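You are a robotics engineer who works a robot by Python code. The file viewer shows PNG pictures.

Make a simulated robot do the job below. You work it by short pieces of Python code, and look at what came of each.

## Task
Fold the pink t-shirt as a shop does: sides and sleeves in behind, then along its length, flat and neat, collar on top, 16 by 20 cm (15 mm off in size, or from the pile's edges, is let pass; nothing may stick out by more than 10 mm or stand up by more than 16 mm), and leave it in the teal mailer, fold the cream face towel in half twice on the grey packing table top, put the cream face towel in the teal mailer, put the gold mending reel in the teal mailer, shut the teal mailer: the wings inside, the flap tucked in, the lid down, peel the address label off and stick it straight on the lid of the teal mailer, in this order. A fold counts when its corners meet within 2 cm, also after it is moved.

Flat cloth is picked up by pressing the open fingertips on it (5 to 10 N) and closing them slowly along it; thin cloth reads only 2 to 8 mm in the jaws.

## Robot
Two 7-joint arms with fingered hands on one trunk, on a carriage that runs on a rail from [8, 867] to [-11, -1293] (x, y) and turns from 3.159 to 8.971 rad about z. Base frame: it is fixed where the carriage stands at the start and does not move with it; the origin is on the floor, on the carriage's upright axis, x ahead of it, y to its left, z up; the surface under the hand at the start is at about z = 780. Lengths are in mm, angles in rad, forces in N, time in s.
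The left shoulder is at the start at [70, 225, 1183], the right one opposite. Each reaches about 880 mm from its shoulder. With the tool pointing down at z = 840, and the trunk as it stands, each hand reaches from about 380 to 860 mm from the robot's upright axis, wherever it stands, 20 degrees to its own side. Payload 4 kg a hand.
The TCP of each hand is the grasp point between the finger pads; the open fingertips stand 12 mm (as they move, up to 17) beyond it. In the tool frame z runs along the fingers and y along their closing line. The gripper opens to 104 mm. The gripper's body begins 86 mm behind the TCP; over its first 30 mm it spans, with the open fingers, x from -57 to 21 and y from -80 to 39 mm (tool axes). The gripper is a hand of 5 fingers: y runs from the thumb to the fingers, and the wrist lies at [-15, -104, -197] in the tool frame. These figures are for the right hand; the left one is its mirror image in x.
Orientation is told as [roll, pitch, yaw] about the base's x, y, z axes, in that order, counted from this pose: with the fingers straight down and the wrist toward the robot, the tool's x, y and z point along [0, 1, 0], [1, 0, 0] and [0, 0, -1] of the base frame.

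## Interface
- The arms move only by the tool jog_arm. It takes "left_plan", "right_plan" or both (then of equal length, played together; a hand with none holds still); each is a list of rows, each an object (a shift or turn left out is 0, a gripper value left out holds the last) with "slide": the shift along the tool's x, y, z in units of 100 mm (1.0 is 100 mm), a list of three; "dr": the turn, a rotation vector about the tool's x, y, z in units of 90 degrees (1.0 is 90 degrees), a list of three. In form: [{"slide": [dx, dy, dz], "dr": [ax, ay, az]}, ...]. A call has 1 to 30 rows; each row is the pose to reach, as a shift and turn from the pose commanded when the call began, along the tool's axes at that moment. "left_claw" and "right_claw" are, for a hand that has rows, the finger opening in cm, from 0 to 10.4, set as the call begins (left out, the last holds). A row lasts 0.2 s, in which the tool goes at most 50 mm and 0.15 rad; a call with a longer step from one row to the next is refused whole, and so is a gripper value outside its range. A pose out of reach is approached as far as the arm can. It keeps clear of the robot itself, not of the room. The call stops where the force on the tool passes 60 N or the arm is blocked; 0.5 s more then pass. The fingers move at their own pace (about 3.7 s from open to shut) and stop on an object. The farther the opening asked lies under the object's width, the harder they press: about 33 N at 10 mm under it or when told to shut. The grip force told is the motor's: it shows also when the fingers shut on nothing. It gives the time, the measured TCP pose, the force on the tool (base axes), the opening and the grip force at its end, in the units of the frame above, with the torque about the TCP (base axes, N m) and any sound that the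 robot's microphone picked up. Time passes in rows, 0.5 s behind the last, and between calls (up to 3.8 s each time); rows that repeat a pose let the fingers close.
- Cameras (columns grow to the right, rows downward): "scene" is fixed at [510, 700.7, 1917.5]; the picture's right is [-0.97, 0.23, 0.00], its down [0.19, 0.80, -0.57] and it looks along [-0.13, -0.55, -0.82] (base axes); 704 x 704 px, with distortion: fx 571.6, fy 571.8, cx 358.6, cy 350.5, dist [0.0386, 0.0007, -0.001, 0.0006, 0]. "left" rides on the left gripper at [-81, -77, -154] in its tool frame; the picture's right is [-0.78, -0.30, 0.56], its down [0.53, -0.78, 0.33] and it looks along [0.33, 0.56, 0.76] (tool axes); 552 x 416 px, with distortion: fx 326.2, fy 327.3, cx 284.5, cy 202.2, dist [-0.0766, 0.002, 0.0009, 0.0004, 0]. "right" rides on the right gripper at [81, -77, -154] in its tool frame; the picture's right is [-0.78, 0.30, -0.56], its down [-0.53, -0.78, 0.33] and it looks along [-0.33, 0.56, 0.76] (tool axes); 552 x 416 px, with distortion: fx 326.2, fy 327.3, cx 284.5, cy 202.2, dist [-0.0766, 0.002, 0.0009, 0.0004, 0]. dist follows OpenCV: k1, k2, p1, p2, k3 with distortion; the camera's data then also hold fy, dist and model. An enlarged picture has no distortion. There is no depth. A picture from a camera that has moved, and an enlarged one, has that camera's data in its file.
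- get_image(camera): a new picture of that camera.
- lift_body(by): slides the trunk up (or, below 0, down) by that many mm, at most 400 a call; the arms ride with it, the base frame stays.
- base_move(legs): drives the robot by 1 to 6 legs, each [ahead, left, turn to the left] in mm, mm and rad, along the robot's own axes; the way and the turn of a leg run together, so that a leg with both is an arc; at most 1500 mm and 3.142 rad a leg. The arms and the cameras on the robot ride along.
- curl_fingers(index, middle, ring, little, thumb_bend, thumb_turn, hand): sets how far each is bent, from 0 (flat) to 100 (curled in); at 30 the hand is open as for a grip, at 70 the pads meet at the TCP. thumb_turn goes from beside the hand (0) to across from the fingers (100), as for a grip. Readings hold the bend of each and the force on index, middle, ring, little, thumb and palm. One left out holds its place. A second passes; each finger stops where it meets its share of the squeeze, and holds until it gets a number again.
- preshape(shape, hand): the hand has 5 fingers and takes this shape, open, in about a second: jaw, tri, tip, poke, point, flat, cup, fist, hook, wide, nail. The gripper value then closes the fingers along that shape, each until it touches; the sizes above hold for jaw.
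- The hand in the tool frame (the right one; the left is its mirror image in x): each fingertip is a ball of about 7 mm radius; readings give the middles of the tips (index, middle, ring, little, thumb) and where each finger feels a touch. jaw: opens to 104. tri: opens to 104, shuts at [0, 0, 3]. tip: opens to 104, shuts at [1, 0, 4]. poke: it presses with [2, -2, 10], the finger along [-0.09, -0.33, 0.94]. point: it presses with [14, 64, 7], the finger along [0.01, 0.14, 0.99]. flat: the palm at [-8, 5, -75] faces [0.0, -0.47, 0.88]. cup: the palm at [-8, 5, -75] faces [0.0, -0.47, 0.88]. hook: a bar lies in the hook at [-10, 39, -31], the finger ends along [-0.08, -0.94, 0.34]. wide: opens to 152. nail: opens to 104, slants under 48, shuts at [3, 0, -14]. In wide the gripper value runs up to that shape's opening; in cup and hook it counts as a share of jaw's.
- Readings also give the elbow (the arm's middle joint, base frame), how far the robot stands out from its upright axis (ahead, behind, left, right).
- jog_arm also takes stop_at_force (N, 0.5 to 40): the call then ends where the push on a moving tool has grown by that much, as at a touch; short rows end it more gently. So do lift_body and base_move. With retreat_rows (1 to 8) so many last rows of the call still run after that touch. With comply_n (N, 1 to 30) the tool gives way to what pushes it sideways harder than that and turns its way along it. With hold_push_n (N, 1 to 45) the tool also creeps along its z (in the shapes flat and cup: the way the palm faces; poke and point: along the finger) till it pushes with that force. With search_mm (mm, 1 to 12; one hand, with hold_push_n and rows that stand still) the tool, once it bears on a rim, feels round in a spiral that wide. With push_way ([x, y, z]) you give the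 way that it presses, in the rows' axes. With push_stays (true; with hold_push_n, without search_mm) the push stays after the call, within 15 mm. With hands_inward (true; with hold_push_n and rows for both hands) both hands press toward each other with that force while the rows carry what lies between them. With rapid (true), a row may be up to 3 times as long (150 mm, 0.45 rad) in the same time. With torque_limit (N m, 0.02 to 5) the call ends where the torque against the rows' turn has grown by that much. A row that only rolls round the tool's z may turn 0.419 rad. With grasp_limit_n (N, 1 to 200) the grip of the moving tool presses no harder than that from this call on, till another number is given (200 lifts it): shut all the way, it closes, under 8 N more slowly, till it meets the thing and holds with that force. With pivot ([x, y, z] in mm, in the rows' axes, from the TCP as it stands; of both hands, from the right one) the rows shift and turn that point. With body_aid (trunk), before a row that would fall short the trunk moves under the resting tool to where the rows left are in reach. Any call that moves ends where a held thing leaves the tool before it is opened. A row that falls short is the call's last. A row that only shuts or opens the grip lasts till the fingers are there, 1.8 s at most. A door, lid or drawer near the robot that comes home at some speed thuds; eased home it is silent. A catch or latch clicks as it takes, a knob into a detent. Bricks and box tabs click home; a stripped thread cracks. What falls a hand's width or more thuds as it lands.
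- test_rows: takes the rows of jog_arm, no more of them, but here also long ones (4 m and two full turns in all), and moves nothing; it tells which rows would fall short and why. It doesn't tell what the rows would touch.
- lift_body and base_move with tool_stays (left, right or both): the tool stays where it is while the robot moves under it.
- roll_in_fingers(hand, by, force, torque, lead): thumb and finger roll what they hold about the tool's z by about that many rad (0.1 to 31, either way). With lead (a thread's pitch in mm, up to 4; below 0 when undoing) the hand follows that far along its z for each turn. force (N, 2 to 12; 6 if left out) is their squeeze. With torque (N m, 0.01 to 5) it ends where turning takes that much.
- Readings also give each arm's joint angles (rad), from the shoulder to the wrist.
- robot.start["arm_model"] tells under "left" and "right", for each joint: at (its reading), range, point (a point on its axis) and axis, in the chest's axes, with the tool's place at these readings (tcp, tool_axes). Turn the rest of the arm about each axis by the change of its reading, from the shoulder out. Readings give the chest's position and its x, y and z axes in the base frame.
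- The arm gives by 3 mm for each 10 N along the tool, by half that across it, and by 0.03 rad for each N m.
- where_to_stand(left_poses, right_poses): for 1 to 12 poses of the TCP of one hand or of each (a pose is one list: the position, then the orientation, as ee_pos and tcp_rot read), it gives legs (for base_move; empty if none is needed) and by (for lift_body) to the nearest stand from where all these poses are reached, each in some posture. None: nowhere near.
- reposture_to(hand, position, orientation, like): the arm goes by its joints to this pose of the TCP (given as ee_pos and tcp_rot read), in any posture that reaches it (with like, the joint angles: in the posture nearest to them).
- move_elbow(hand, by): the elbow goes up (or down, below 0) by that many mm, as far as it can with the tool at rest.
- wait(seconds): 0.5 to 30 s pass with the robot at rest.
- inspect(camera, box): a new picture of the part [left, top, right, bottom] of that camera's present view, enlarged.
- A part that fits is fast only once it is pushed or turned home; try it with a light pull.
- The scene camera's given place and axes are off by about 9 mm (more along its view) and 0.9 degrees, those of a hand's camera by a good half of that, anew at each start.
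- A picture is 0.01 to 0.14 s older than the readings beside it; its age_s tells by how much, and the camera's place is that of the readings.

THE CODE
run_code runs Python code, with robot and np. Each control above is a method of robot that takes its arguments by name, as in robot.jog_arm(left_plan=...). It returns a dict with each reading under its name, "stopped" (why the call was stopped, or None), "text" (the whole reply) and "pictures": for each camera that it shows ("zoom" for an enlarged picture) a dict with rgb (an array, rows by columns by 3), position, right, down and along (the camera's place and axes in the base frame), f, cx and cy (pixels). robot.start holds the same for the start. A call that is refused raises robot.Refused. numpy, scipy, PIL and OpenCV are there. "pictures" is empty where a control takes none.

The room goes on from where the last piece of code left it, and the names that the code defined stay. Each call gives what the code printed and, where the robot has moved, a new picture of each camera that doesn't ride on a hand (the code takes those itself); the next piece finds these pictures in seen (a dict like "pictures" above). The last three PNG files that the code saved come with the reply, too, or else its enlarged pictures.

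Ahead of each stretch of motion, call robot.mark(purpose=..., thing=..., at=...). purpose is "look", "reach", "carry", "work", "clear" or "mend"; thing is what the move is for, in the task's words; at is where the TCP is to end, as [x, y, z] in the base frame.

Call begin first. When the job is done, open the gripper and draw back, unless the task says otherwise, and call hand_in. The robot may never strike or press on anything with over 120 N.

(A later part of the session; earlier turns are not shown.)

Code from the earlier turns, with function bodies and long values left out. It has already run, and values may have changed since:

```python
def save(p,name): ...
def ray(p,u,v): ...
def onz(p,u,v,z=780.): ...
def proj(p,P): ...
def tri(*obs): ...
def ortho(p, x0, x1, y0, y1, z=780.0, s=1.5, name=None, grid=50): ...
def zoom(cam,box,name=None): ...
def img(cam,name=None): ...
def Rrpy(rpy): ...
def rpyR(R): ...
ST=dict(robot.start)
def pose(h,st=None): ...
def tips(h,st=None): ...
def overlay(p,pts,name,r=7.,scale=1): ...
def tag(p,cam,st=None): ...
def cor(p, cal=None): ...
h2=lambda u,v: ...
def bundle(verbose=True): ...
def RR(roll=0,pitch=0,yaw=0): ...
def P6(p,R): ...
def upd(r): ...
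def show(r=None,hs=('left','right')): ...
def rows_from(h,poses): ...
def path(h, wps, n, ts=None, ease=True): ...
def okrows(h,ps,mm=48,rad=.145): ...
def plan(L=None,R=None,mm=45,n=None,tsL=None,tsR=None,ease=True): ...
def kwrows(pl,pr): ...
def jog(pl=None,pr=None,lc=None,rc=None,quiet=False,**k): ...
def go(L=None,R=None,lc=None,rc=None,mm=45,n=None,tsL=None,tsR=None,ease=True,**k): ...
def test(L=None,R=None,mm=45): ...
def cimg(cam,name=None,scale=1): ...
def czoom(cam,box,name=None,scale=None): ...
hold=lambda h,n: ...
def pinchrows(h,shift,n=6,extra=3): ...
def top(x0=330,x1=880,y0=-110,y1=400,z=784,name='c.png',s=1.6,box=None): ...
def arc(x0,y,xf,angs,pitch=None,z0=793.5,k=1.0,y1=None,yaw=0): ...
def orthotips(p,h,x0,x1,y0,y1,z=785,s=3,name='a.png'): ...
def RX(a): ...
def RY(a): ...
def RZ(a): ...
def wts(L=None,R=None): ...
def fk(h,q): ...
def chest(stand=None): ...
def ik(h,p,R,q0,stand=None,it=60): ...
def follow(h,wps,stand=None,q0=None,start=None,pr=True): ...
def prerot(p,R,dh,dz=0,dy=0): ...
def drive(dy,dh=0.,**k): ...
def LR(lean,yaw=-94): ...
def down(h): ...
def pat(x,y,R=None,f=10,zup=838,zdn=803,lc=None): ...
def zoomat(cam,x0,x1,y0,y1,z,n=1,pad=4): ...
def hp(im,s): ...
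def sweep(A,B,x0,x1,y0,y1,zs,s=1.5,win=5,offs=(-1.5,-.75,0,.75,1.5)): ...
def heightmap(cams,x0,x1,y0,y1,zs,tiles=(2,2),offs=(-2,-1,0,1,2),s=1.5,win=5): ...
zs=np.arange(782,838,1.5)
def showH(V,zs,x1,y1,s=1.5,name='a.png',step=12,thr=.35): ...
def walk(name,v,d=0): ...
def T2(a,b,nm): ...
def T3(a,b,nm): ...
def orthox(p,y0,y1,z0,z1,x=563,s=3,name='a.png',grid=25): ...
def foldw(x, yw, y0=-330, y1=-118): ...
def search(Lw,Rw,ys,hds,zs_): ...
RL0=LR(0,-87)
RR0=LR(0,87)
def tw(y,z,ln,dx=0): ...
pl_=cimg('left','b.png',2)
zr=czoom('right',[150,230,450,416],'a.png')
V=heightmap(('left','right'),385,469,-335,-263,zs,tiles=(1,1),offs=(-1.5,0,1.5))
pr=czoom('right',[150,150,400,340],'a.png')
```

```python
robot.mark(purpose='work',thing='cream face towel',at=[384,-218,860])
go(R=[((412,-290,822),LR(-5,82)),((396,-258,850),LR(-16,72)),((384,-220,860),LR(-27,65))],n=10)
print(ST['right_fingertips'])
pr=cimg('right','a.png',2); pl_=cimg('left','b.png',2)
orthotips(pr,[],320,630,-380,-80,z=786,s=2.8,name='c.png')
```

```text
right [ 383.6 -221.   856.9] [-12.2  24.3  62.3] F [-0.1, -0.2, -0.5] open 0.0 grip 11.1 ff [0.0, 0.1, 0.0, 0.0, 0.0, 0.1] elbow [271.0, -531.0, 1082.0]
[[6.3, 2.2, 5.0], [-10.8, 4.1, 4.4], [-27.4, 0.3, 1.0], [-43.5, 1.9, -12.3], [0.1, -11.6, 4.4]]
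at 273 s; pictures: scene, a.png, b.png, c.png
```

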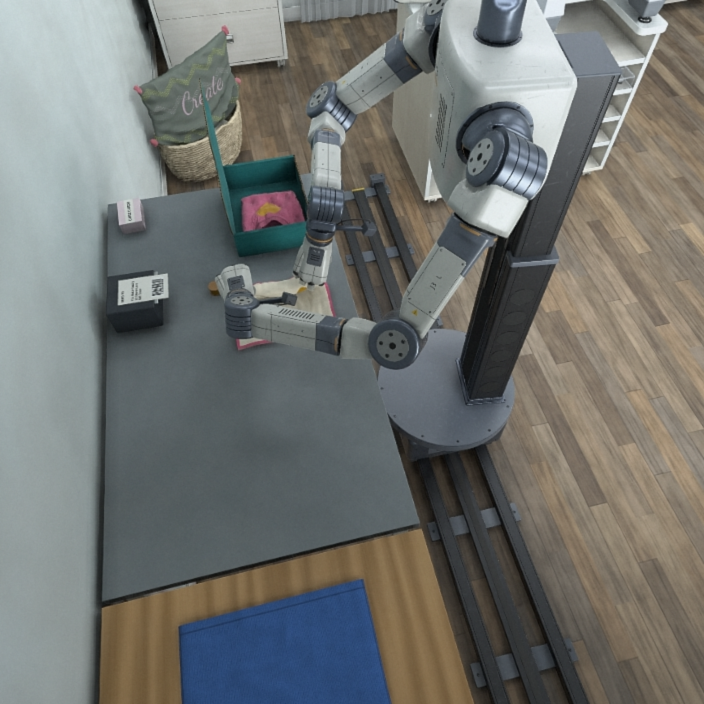

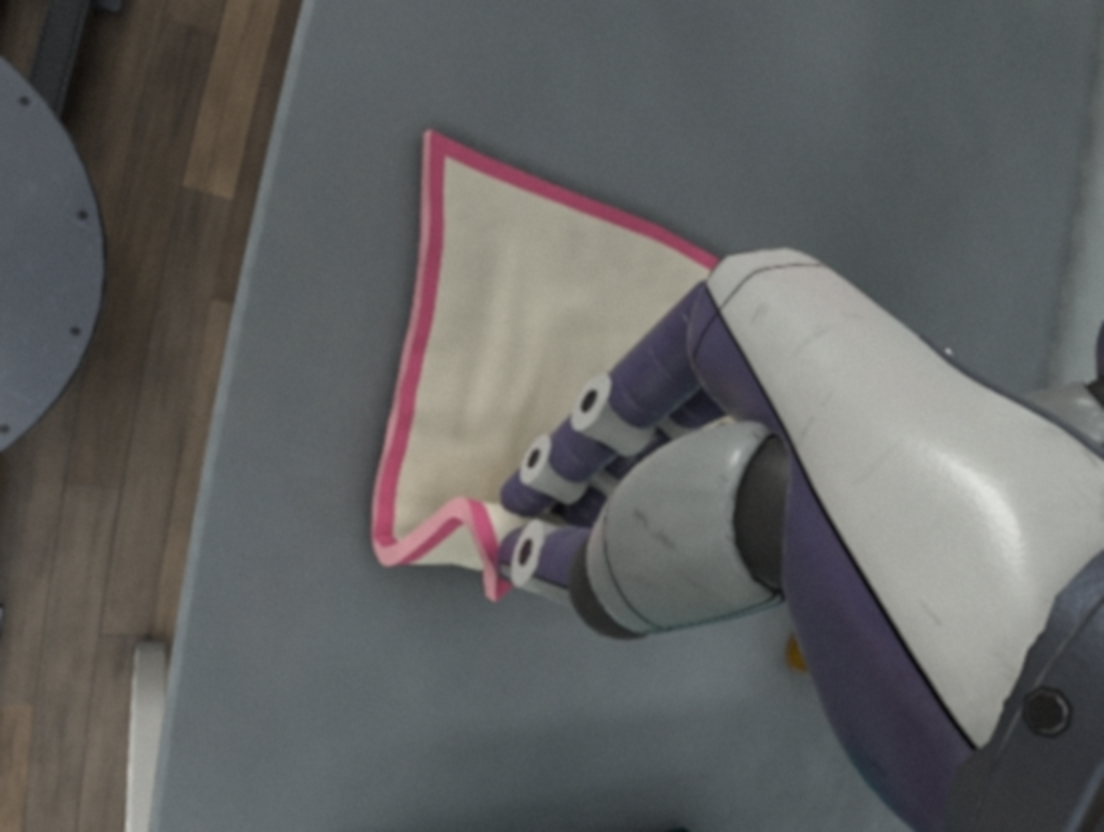

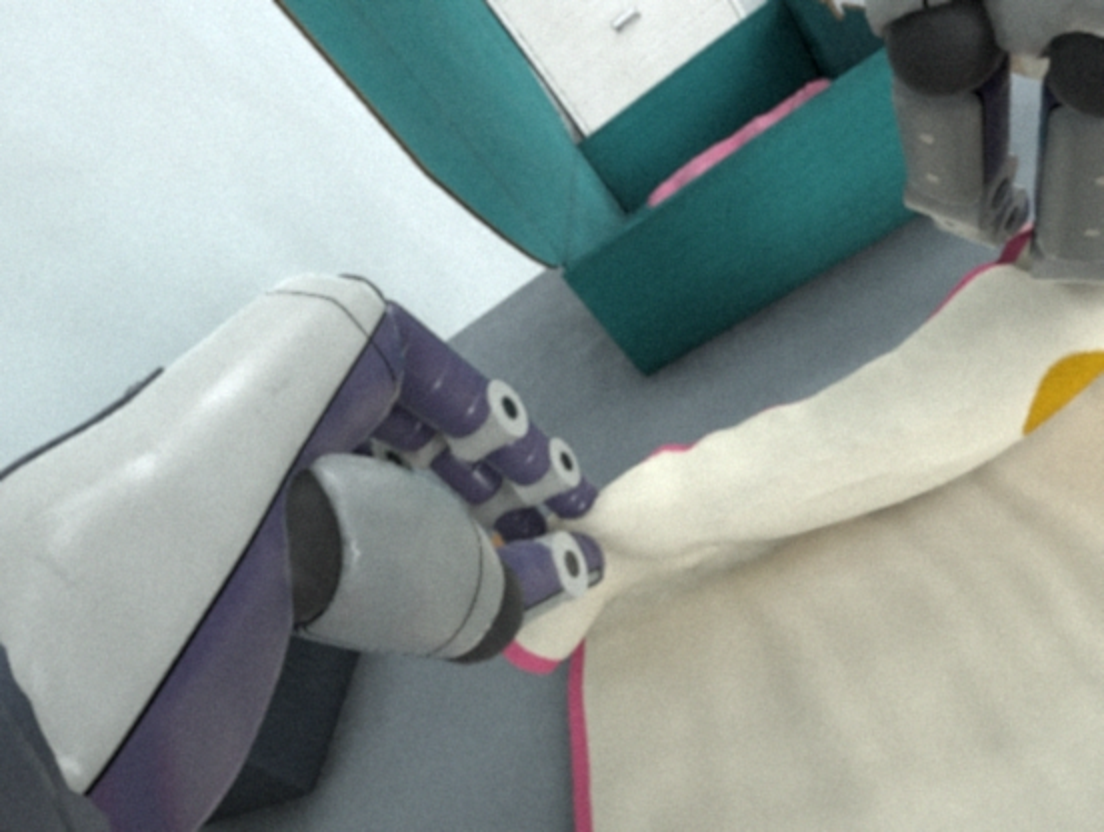

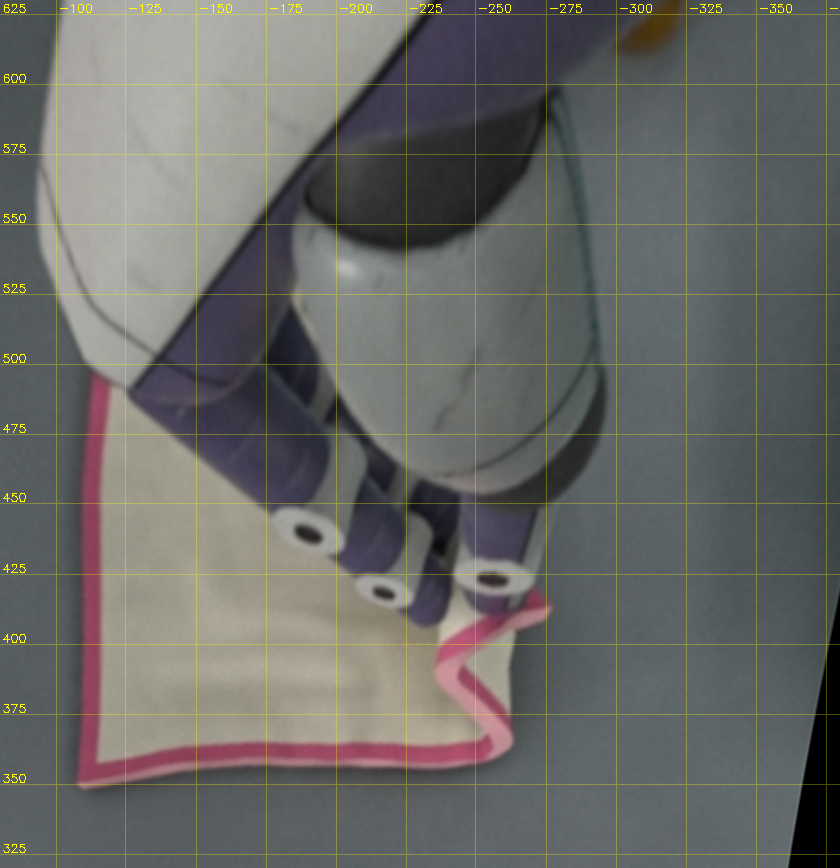

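```python
Lw=[((558,-180,848),LR(-37,-87)),((558,-143,820),LR(-46,-87))]
Rw=[((383,-176,846),LR(-40,65)),((381,-139,818),LR(-52,65))]
t=test(Lw,Rw)
if 'every row' in t['text']:
    go(Lw,Rw,n=9)
    pr=cimg('right','a.png',2); pl_=cimg('left','b.png',2)
    orthotips(pr,[],320,630,-300,-40,z=786,s=2.8,name='c.png')
```

```text
4 every row is in reach
left fingertips at the last pose, as now bent (base frame): [[553.0, -151.0, 821.0], [570.0, -146.0, 817.0], [586.0, -143.0, 818.0], [602.0, -135.0, 828.0], [557.0, -139.0, 810.0]]
right fingertips at the last pose, as now bent (base frame): [[376.0, -140.0, 812.0], [392.0, -144.0, 816.0], [406.0, -147.0, 826.0], [421.0, -140.0, 838.0], [376.0, -149.0, 824.0]]
left [ 558.5 -143.5  819.4] [ -3.1 -45.6 -85.7] F [-1.2, -0.3, -0.8] open 0.0 grip 14.8 ff [0.1, 0.0, 0.0, 0.1, 0.0, 0.1] elbow [284.0, 101.0, 1027.0]
right [ 380.8 -139.6  818.1] [-28.3  45.6  52.8] F [-0.2, -0.7, -0.5] open 0.0 grip 10.9 ff [0.1, 0.0, 0.0, 0.1, 0.0, 0.0] elbow [283.0, -353.0, 1081.0]
at 276 s; pictures: scene, a.png, b.png, c.png
```

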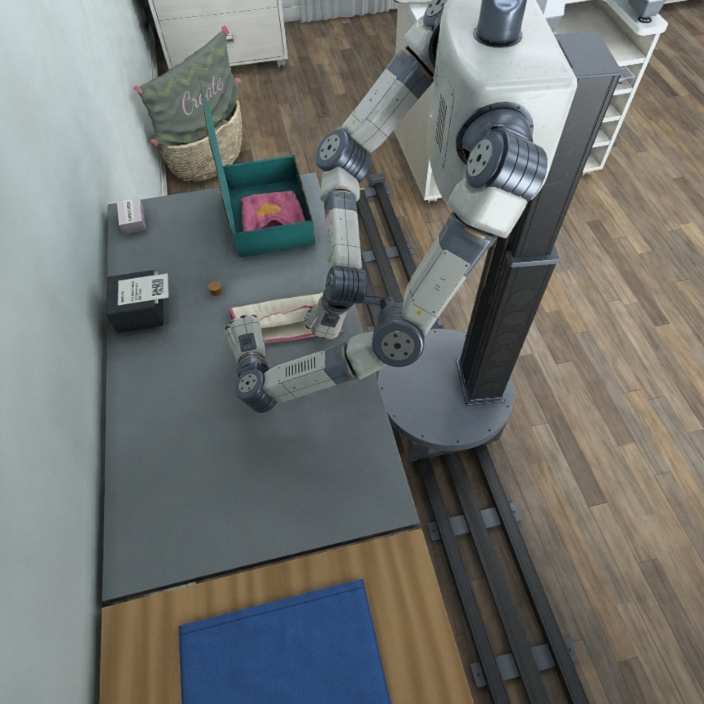

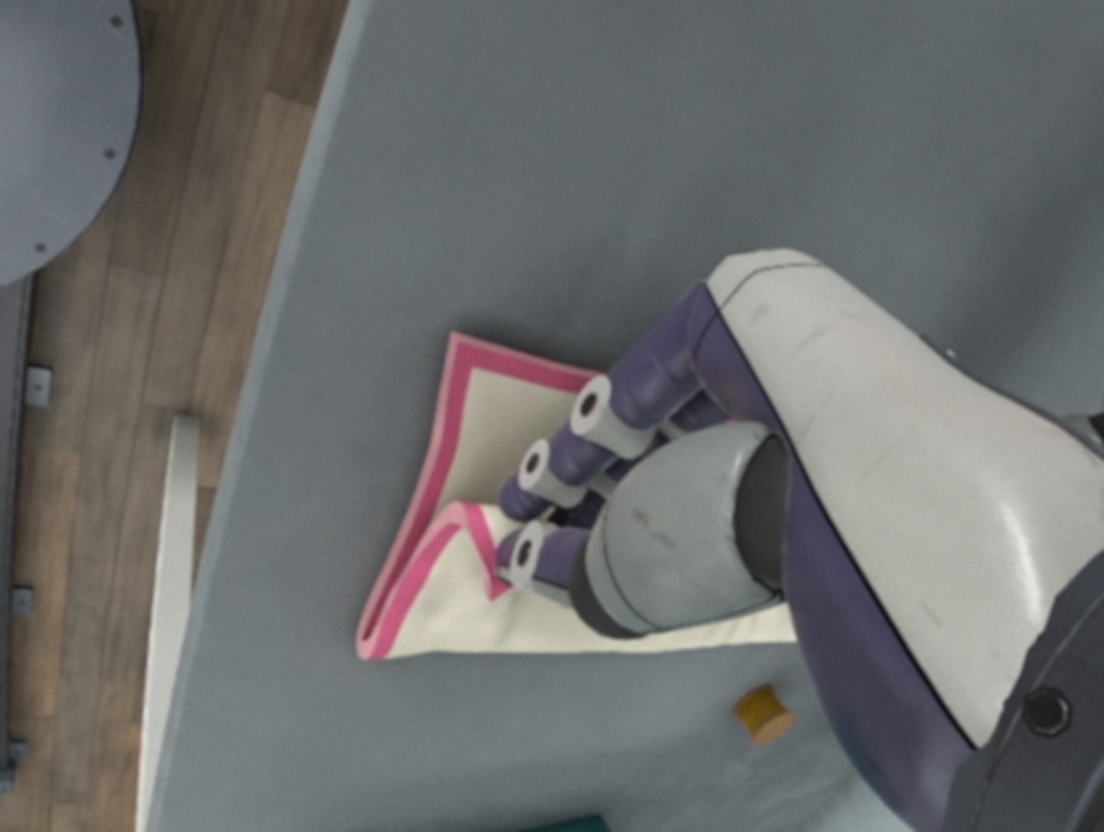

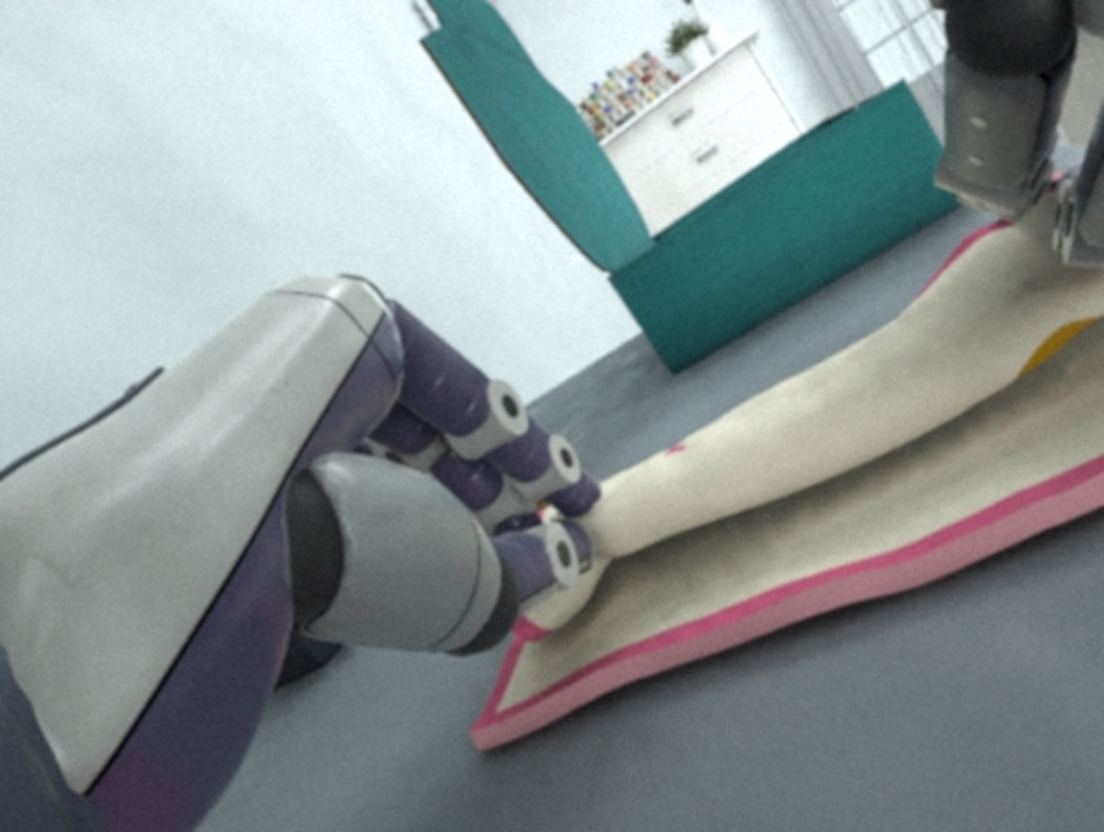

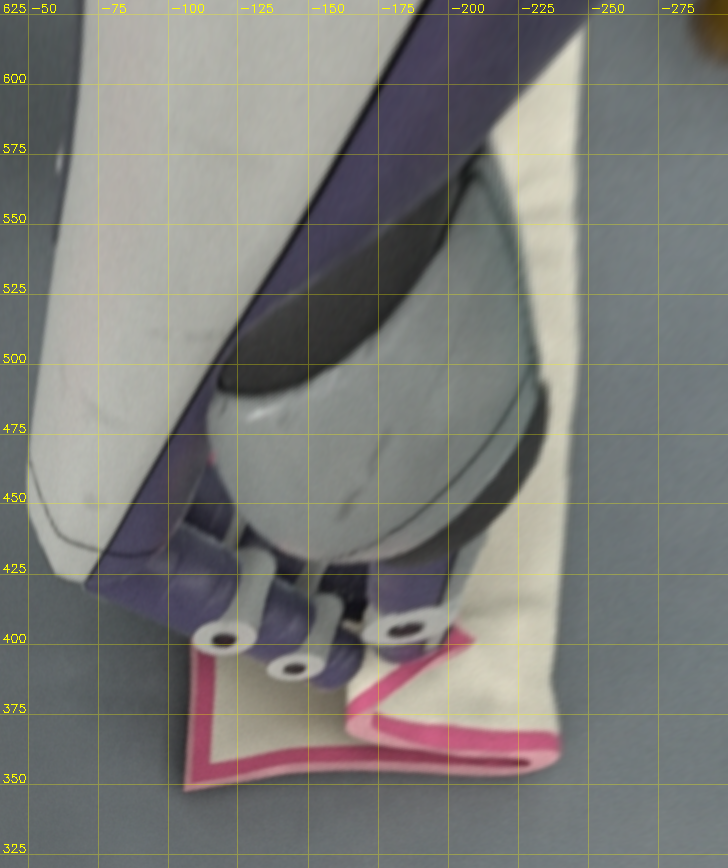

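```python
print(onz(cor(pl_),*h2(472,733),785.5))
go([((558,-142,819),LR(-46,-87))],[((380,-138,817),LR(-54,65))],n=4,lc=26,rc=26,quiet=True)
robot.mark(purpose='clear',thing='cream face towel',at=[560,-60,900])
Lw=[((558,-115,834),LR(-46,-87)),((575,-70,890),LR(-25,-75))]
Rw=[((378,-112,832),LR(-54,65)),((385,-120,920),LR(-15,60))]
go(Lw,Rw,n=10)
pr=cimg('right','a.png',2); pl_=cimg('left','b.png',2)
top(320,680,-380,-20,790,'c.png',2.4);
```

```text
[ 608.2 -117.4  785.5]
left [ 558.1 -131.1  824.7] [ -2.6 -46.2 -86.2] F [-0.8, -0.3, -0.7] open 26.1 grip 0.1 ff [0.1, 0.0, 0.0, 0.1, 0.0, 0.0] elbow [281.0, 108.0, 1027.0]
right [ 380.9 -139.   818.2] [-28.2  45.5  52.8] F [-0.4, -0.6, -0.3] open 27.7 grip 0.1 ff [0.0, 0.1, 0.1, 0.1, 0.0, 0.1] elbow [283.0, -354.0, 1081.0]
at 278 s; pictures: scene, a.png, b.png, c.png
```

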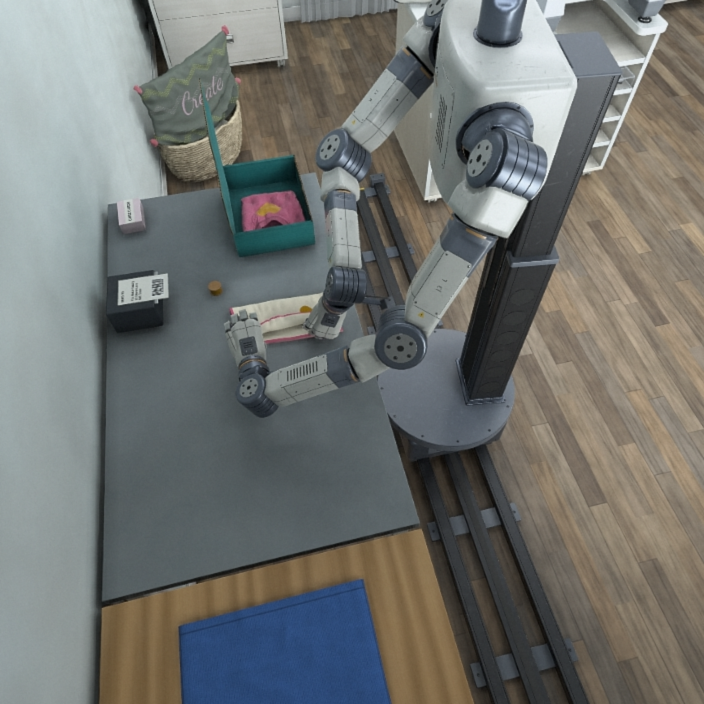

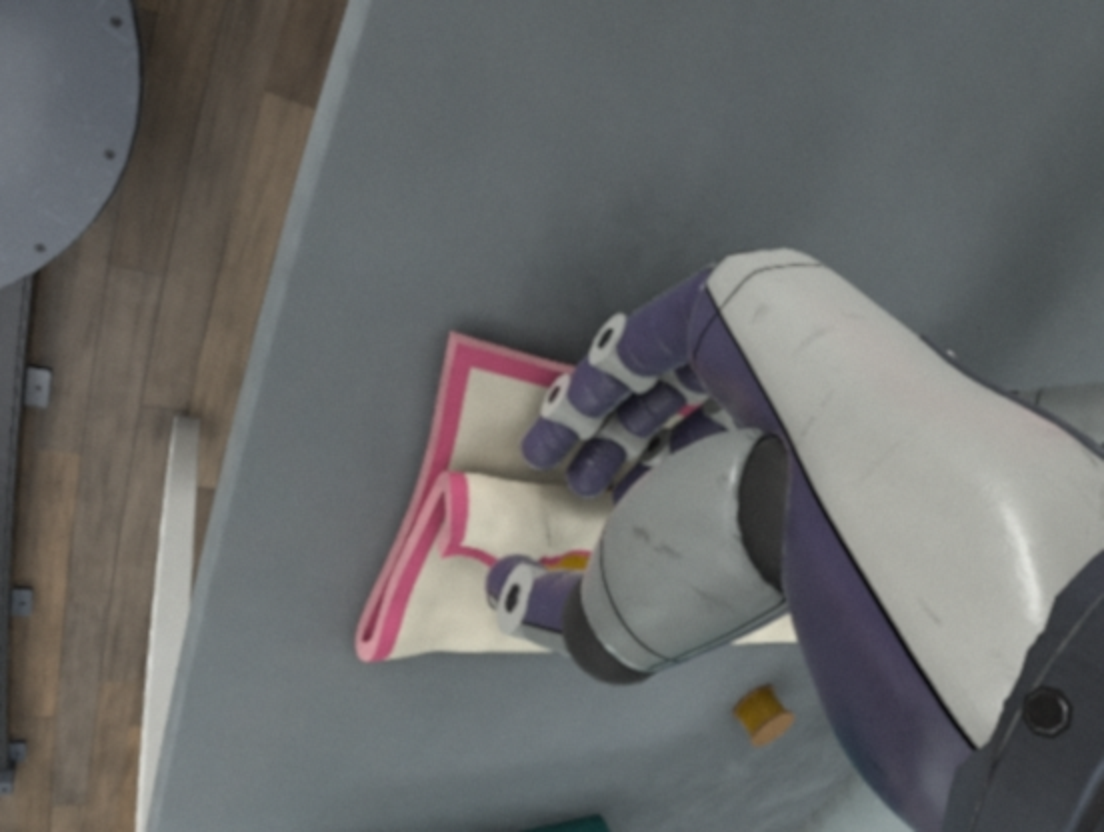

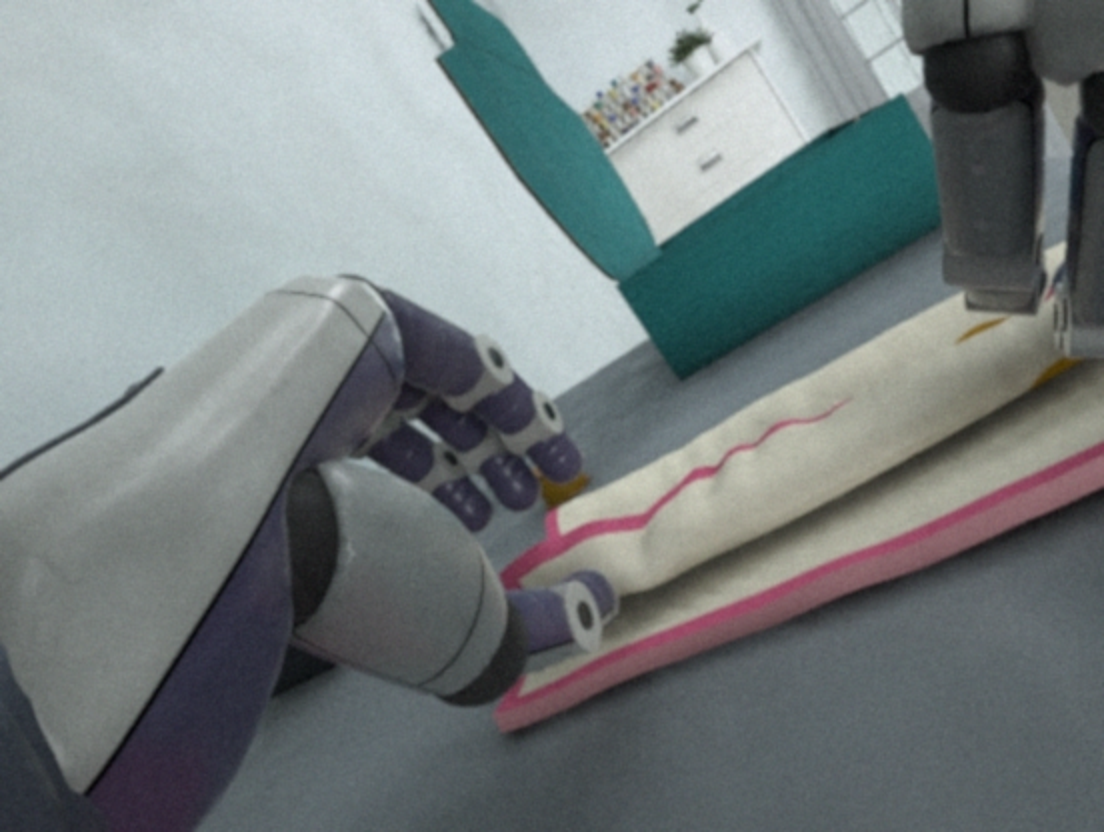

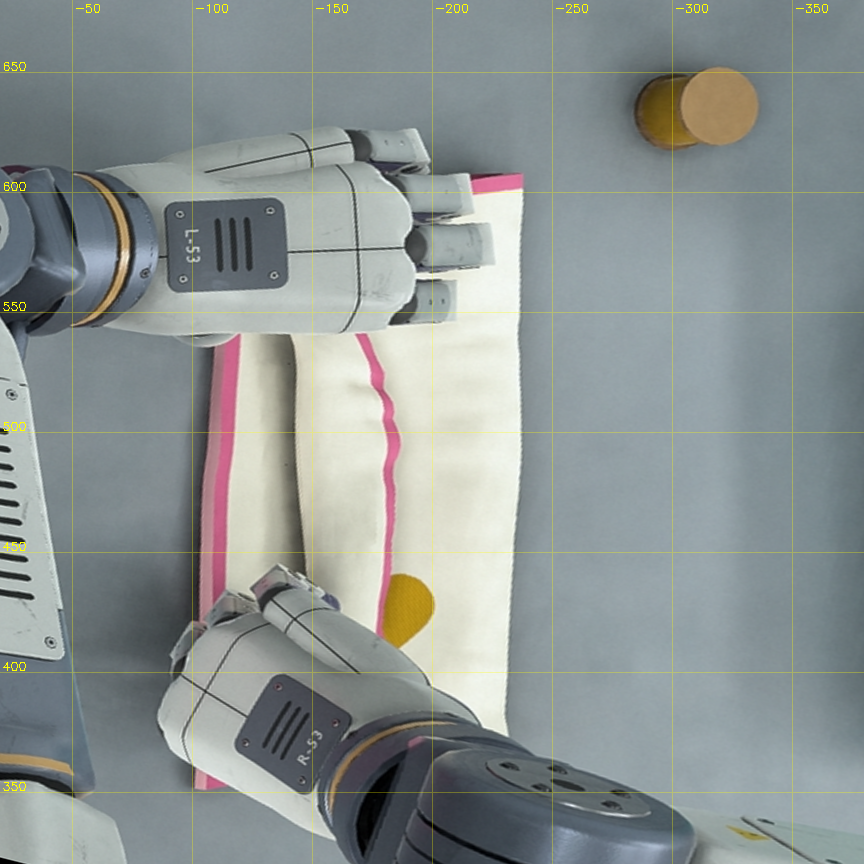

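```python
robot.mark(purpose='mend',thing='cream face towel',at=[540,-200,822])
Lw=[((553,-140,846),LR(-30,-87)),((541,-198,826),RL0)]
Rw=[((386,-152,846),LR(-35,70)),((398,-198,826),RR0)]
t=test(Lw,Rw)
if 'every row' in t['text']:
    go(Lw,Rw,lc=3,rc=3,n=10)
    print(tips('left'));print(tips('right'))
    pr=cimg('right','a.png',2); pl_=cimg('left','b.png',2)
    top(320,680,-300,-40,795,'c.png',2.4);
```

```text
9 every row is in reach
left fingertips at the last pose, as now bent (base frame): [[536.0, -219.0, 822.0], [553.0, -217.0, 822.0], [570.0, -216.0, 826.0], [585.0, -219.0, 838.0], [540.0, -177.0, 823.0]]
right fingertips at the last pose, as now bent (base frame): [[393.0, -178.0, 822.0], [410.0, -179.0, 822.0], [427.0, -180.0, 825.0], [442.0, -178.0, 838.0], [397.0, -219.0, 823.0]]
left [ 541.5 -198.5  825.4] [ -0.5   0.  -86.9] F [-0.1, 0.1, 0.0] open 2.2 grip 0.0 ff [0.1, 0.0, 0.0, 0.0, 0.0, 0.0] elbow [315.0, 120.0, 1058.0]
right [ 398.7 -198.6  826.6] [-0.1  0.1 87.3] F [-0.2, -0.2, 0.2] open 2.6 grip 0.0 ff [0.0, 0.0, 0.0, 0.0, 0.0, 0.0] elbow [233.0, -568.0, 1067.0]
[[ 535.4 -208.8  821.9]
 [ 552.8 -207.9  821.1]
 [ 569.4 -205.8  825. ]
 [ 585.3 -207.4  837.3]
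 [ 541.5 -188.8  822.2]]
[[ 393.2 -189.   822.2]
 [ 411.1 -189.6  822.8]
 [ 426.7 -190.5  825.1]
 [ 442.8 -189.6  838.1]
 [ 398.  -207.9  823.8]]
at 280 s; pictures: scene, a.png, b.png, c.png
```

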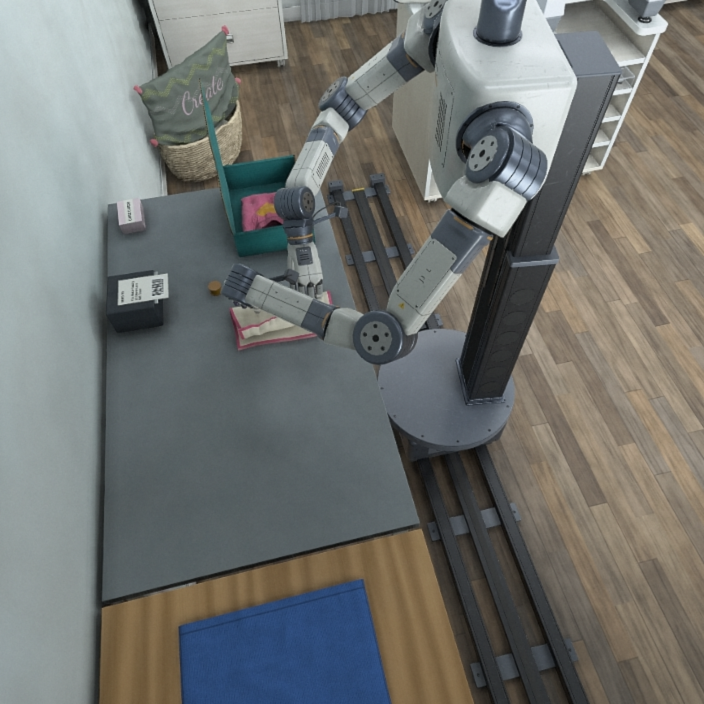

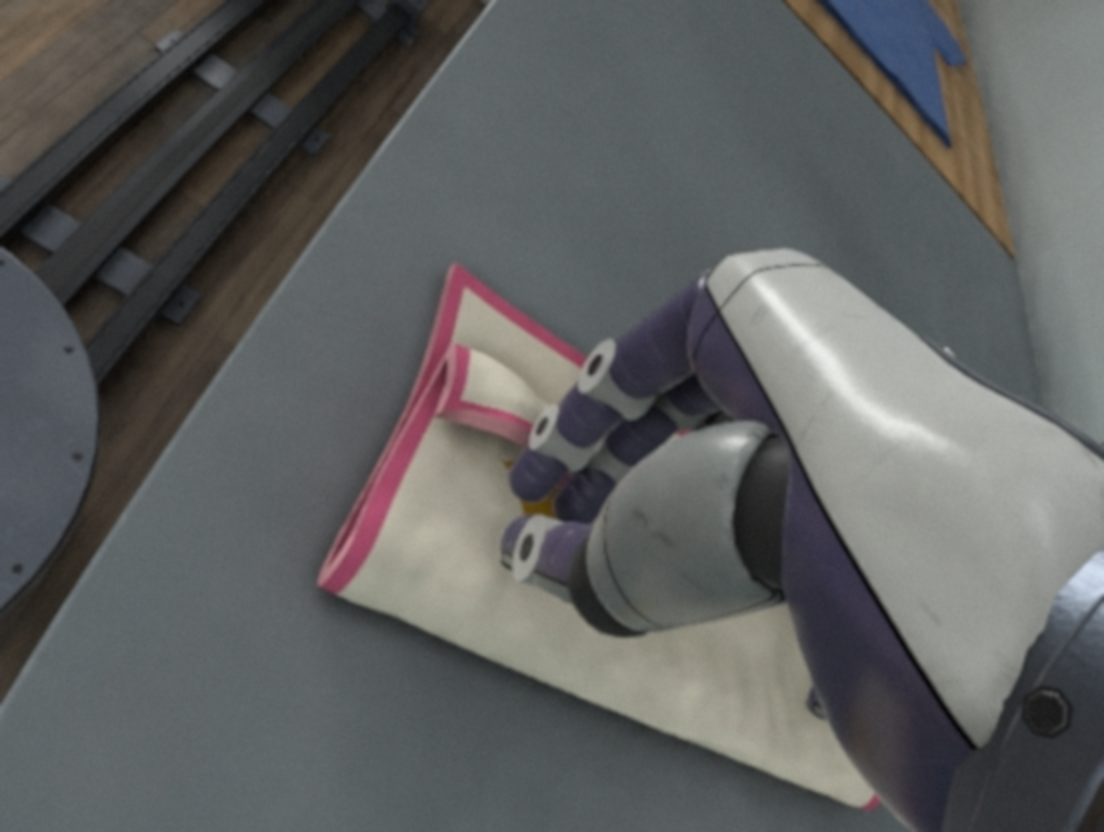

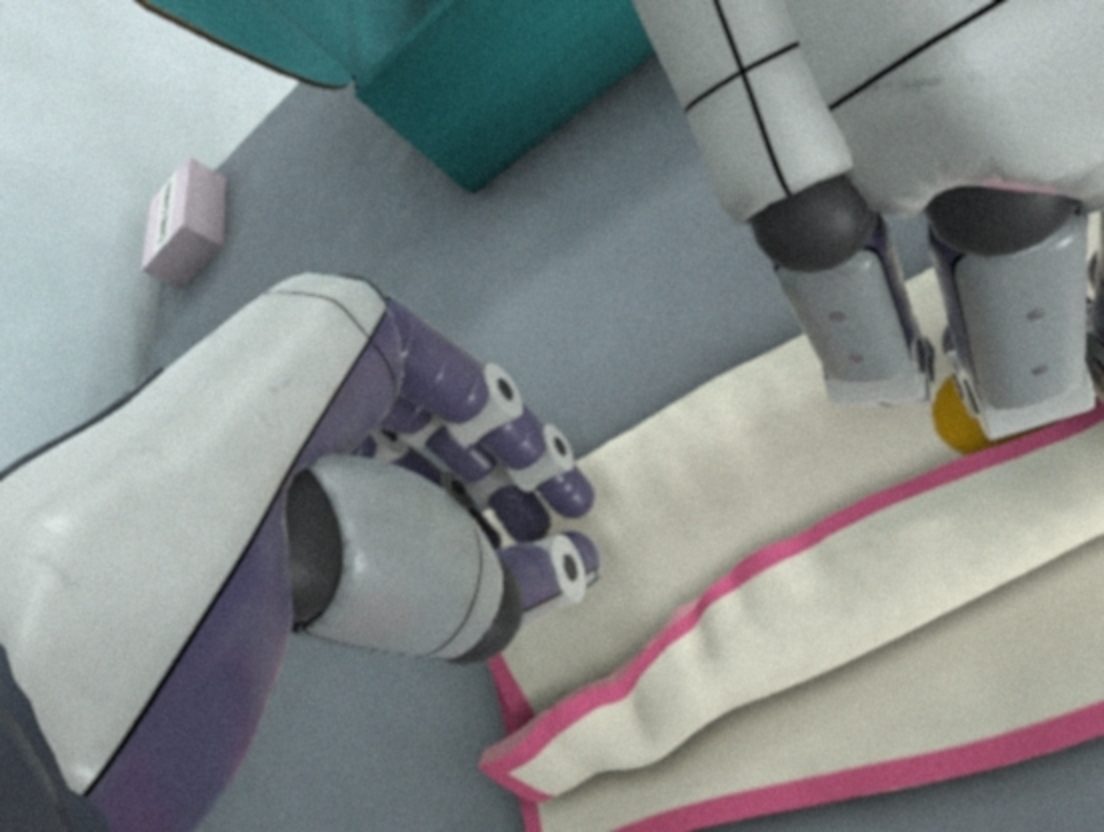

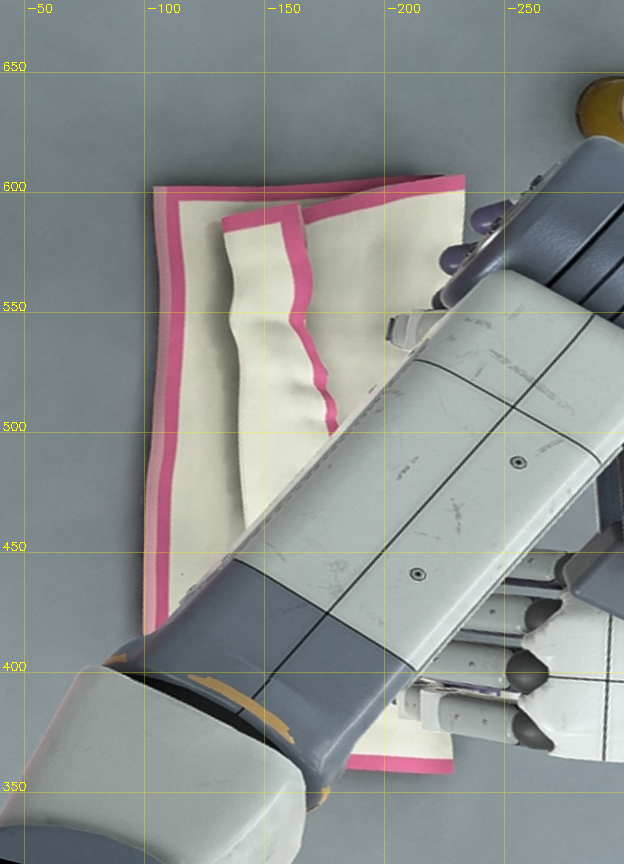

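```python
Lw=[((543,-194,806),RL0),((543,-180,802.5),RL0),((543,-125,803),RL0)]
Rw=[((397,-196,806),RR0),((397,-184,802),RR0),((397,-127,802.5),RR0)]
t=test(Lw,Rw)
if 'every row' in t['text']:
    go(Lw,Rw,n=12)
    pr=cimg('right','a.png',2); pl_=cimg('left','b.png',2)
    top(320,680,-300,-40,790,'c.png',2.4);
```

```text
3 every row is in reach
left fingertips at the last pose, as now bent (base frame): [[537.0, -134.0, 799.0], [554.0, -133.0, 799.0], [571.0, -132.0, 803.0], [586.0, -133.0, 815.0], [542.0, -115.0, 800.0]]
right fingertips at the last pose, as now bent (base frame): [[391.0, -117.0, 798.0], [408.0, -118.0, 798.0], [425.0, -119.0, 801.0], [440.0, -118.0, 814.0], [396.0, -136.0, 799.0]]
left [ 542.5 -124.   803.3] [  0.1  -0.3 -86.9] F [-0.2, 0.1, 0.1] open 2.3 grip 0.1 ff [0.0, 0.1, 0.0, 0.0, 0.1, 0.1] elbow [295.0, 165.0, 1063.0]
right [ 396.5 -126.1  802.4] [ 0.4  0.2 86.8] F [-0.2, -0.3, 0.9] open 2.5 grip 0.0 ff [0.0, 0.0, 0.1, 0.0, 0.1, 0.0] elbow [249.0, -505.0, 1050.0]
at 283 s; pictures: scene, a.png, b.png, c.png
```

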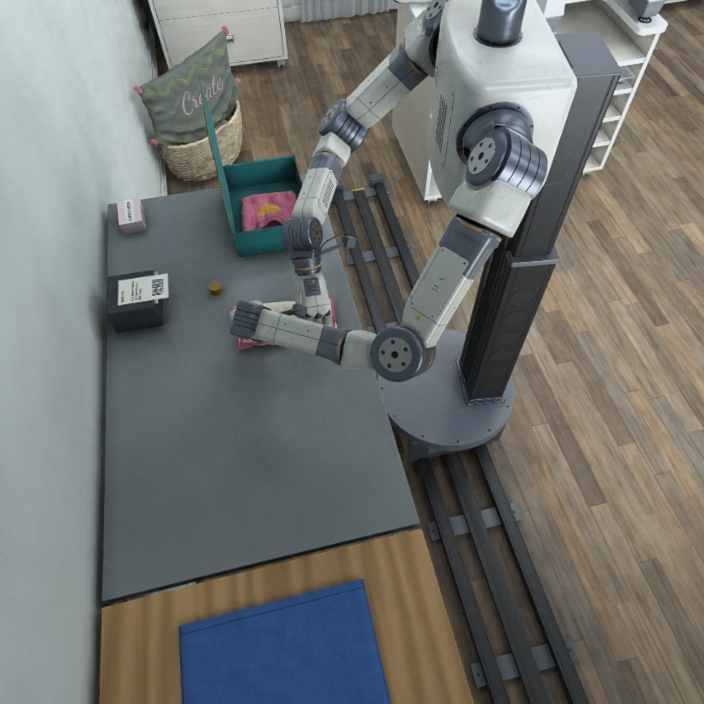

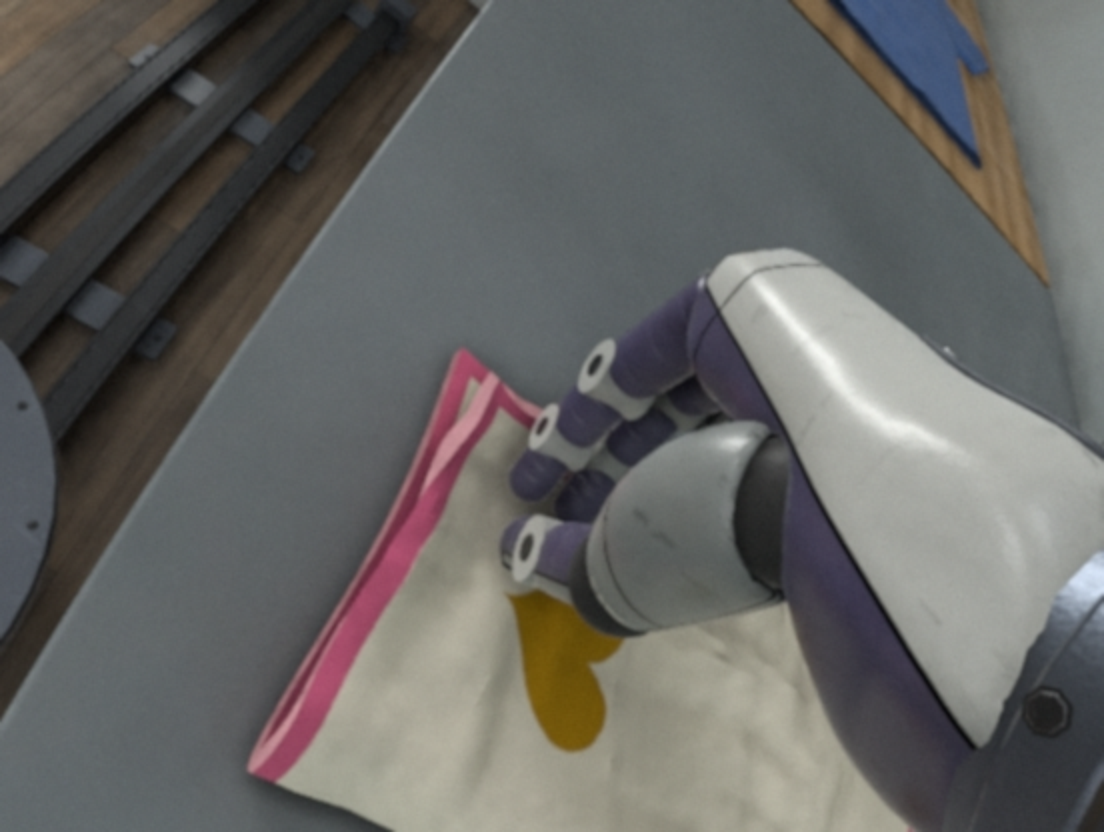

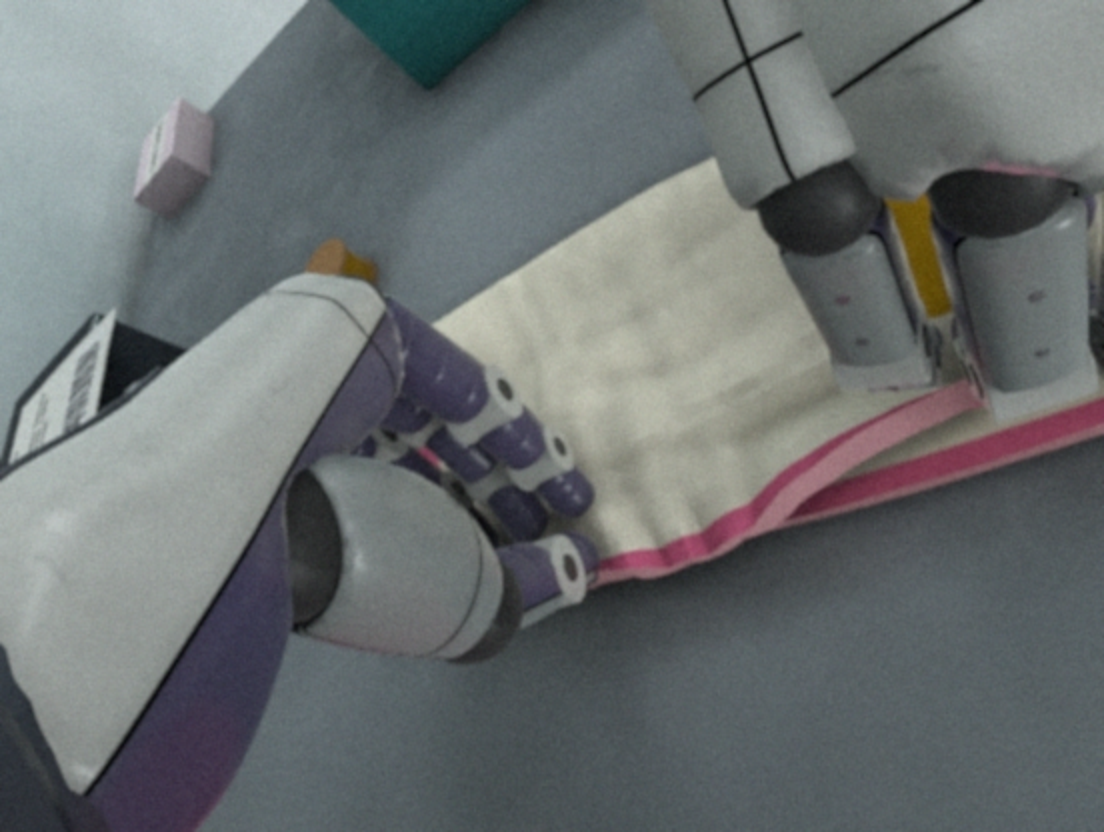

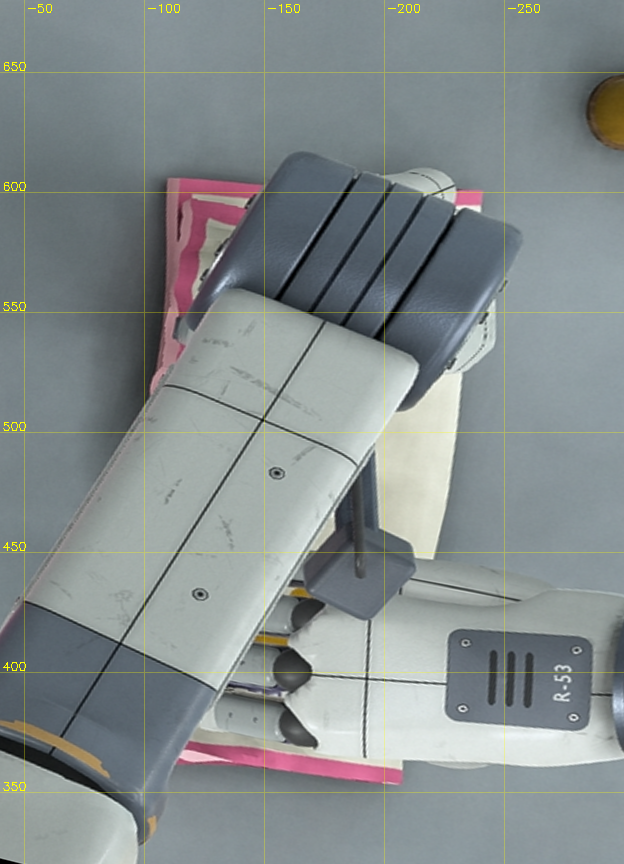

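```python
def FR(lean,yaw,fy=-7): return RZ(fy)@RY(lean)@RR(0,0,yaw-fy)
print(FR(45,-7)[:,2])
def f2(yw,l=50): return [((380,-140,850),FR(0,yw)),((378,-140,795),FR(0,yw)),((420,-145,850),FR(12,yw)),((480,-152,868),FR(28,yw)),((572,-164,822),FR(l,yw))]
for yw in (-7,10,25):
    print('yaw',yw)
    res=search(None,f2(yw),(-190,-120,-50,20),(-0.146,-0.35),(1302,1220))
```

```text
[-0.7  0.1 -0.7]
yaw -7
((-120, -0.146, 1220), [10.0], [896.0])
((20, -0.146, 1302), [22.1], [1004.0])
((-50, -0.146, 1302), [30.1], [981.0])
((-120, -0.146, 1302), [46.4], [969.0])
((20, -0.35, 1220), [48.2], [930.0])
((20, -0.35, 1302), [75.9], [991.0])
((-50, -0.146, 1220), [87.5], [901.0])
((-50, -0.35, 1220), [91.9], [908.0])
((-50, -0.35, 1302), [94.2], [976.0])
((-190, -0.146, 1220), [97.6], [895.0])
((-190, -0.146, 1302), [100.2], [969.0])
((20, -0.146, 1220), [162.2], [944.0])
((-120, -0.35, 1302), [178.2], [971.0])
((-120, -0.35, 1220), [186.9], [901.0])
yaw 10
((20, -0.146, 1302), [26.8], [1027.0])
((-120, -0.146, 1220), [28.9], [914.0])
((-50, -0.146, 1302), [31.5], [998.0])
((-120, -0.146, 1302), [37.3], [980.0])
((20, -0.35, 1220), [51.8], [953.0])
((-190, -0.146, 1220), [53.2], [906.0])
((-50, -0.35, 1220), [56.6], [928.0])
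((-190, -0.146, 1302), [73.7], [974.0])
((20, -0.35, 1302), [79.9], [1009.0])
((-50, -0.35, 1302), [84.5], [990.0])
((-50, -0.146, 1220), [114.8], [938.0])
((-120, -0.35, 1220), [146.1], [915.0])
((-120, -0.35, 1302), [148.1], [979.0])
((20, -0.146, 1220), [175.1], [974.0])
yaw 25
((-190, -0.146, 1220), [30.5], [919.0])
((20, -0.146, 1302), [34.6], [1047.0])
((-50, -0.146, 1302), [36.7], [1015.0])
((-120, -0.146, 1220), [38.6], [935.0])
((-120, -0.146, 1302), [47.2], [993.0])
((20, -0.35, 1220), [50.9], [970.0])
((-50, -0.35, 1220), [53.7], [945.0])
((-190, -0.146, 1302), [70.7], [983.0])
((20, -0.35, 1302), [88.9], [1026.0])
((-50, -0.35, 1302), [92.8], [1004.0])
((-120, -0.35, 1220), [102.8], [929.0])
((-50, -0.146, 1220), [112.8], [959.0])
((-120, -0.35, 1302), [116.7], [990.0])
((20, -0.146, 1220), [153.5], [995.0])
at 283 s; pictures: none, as the robot has not moved
```

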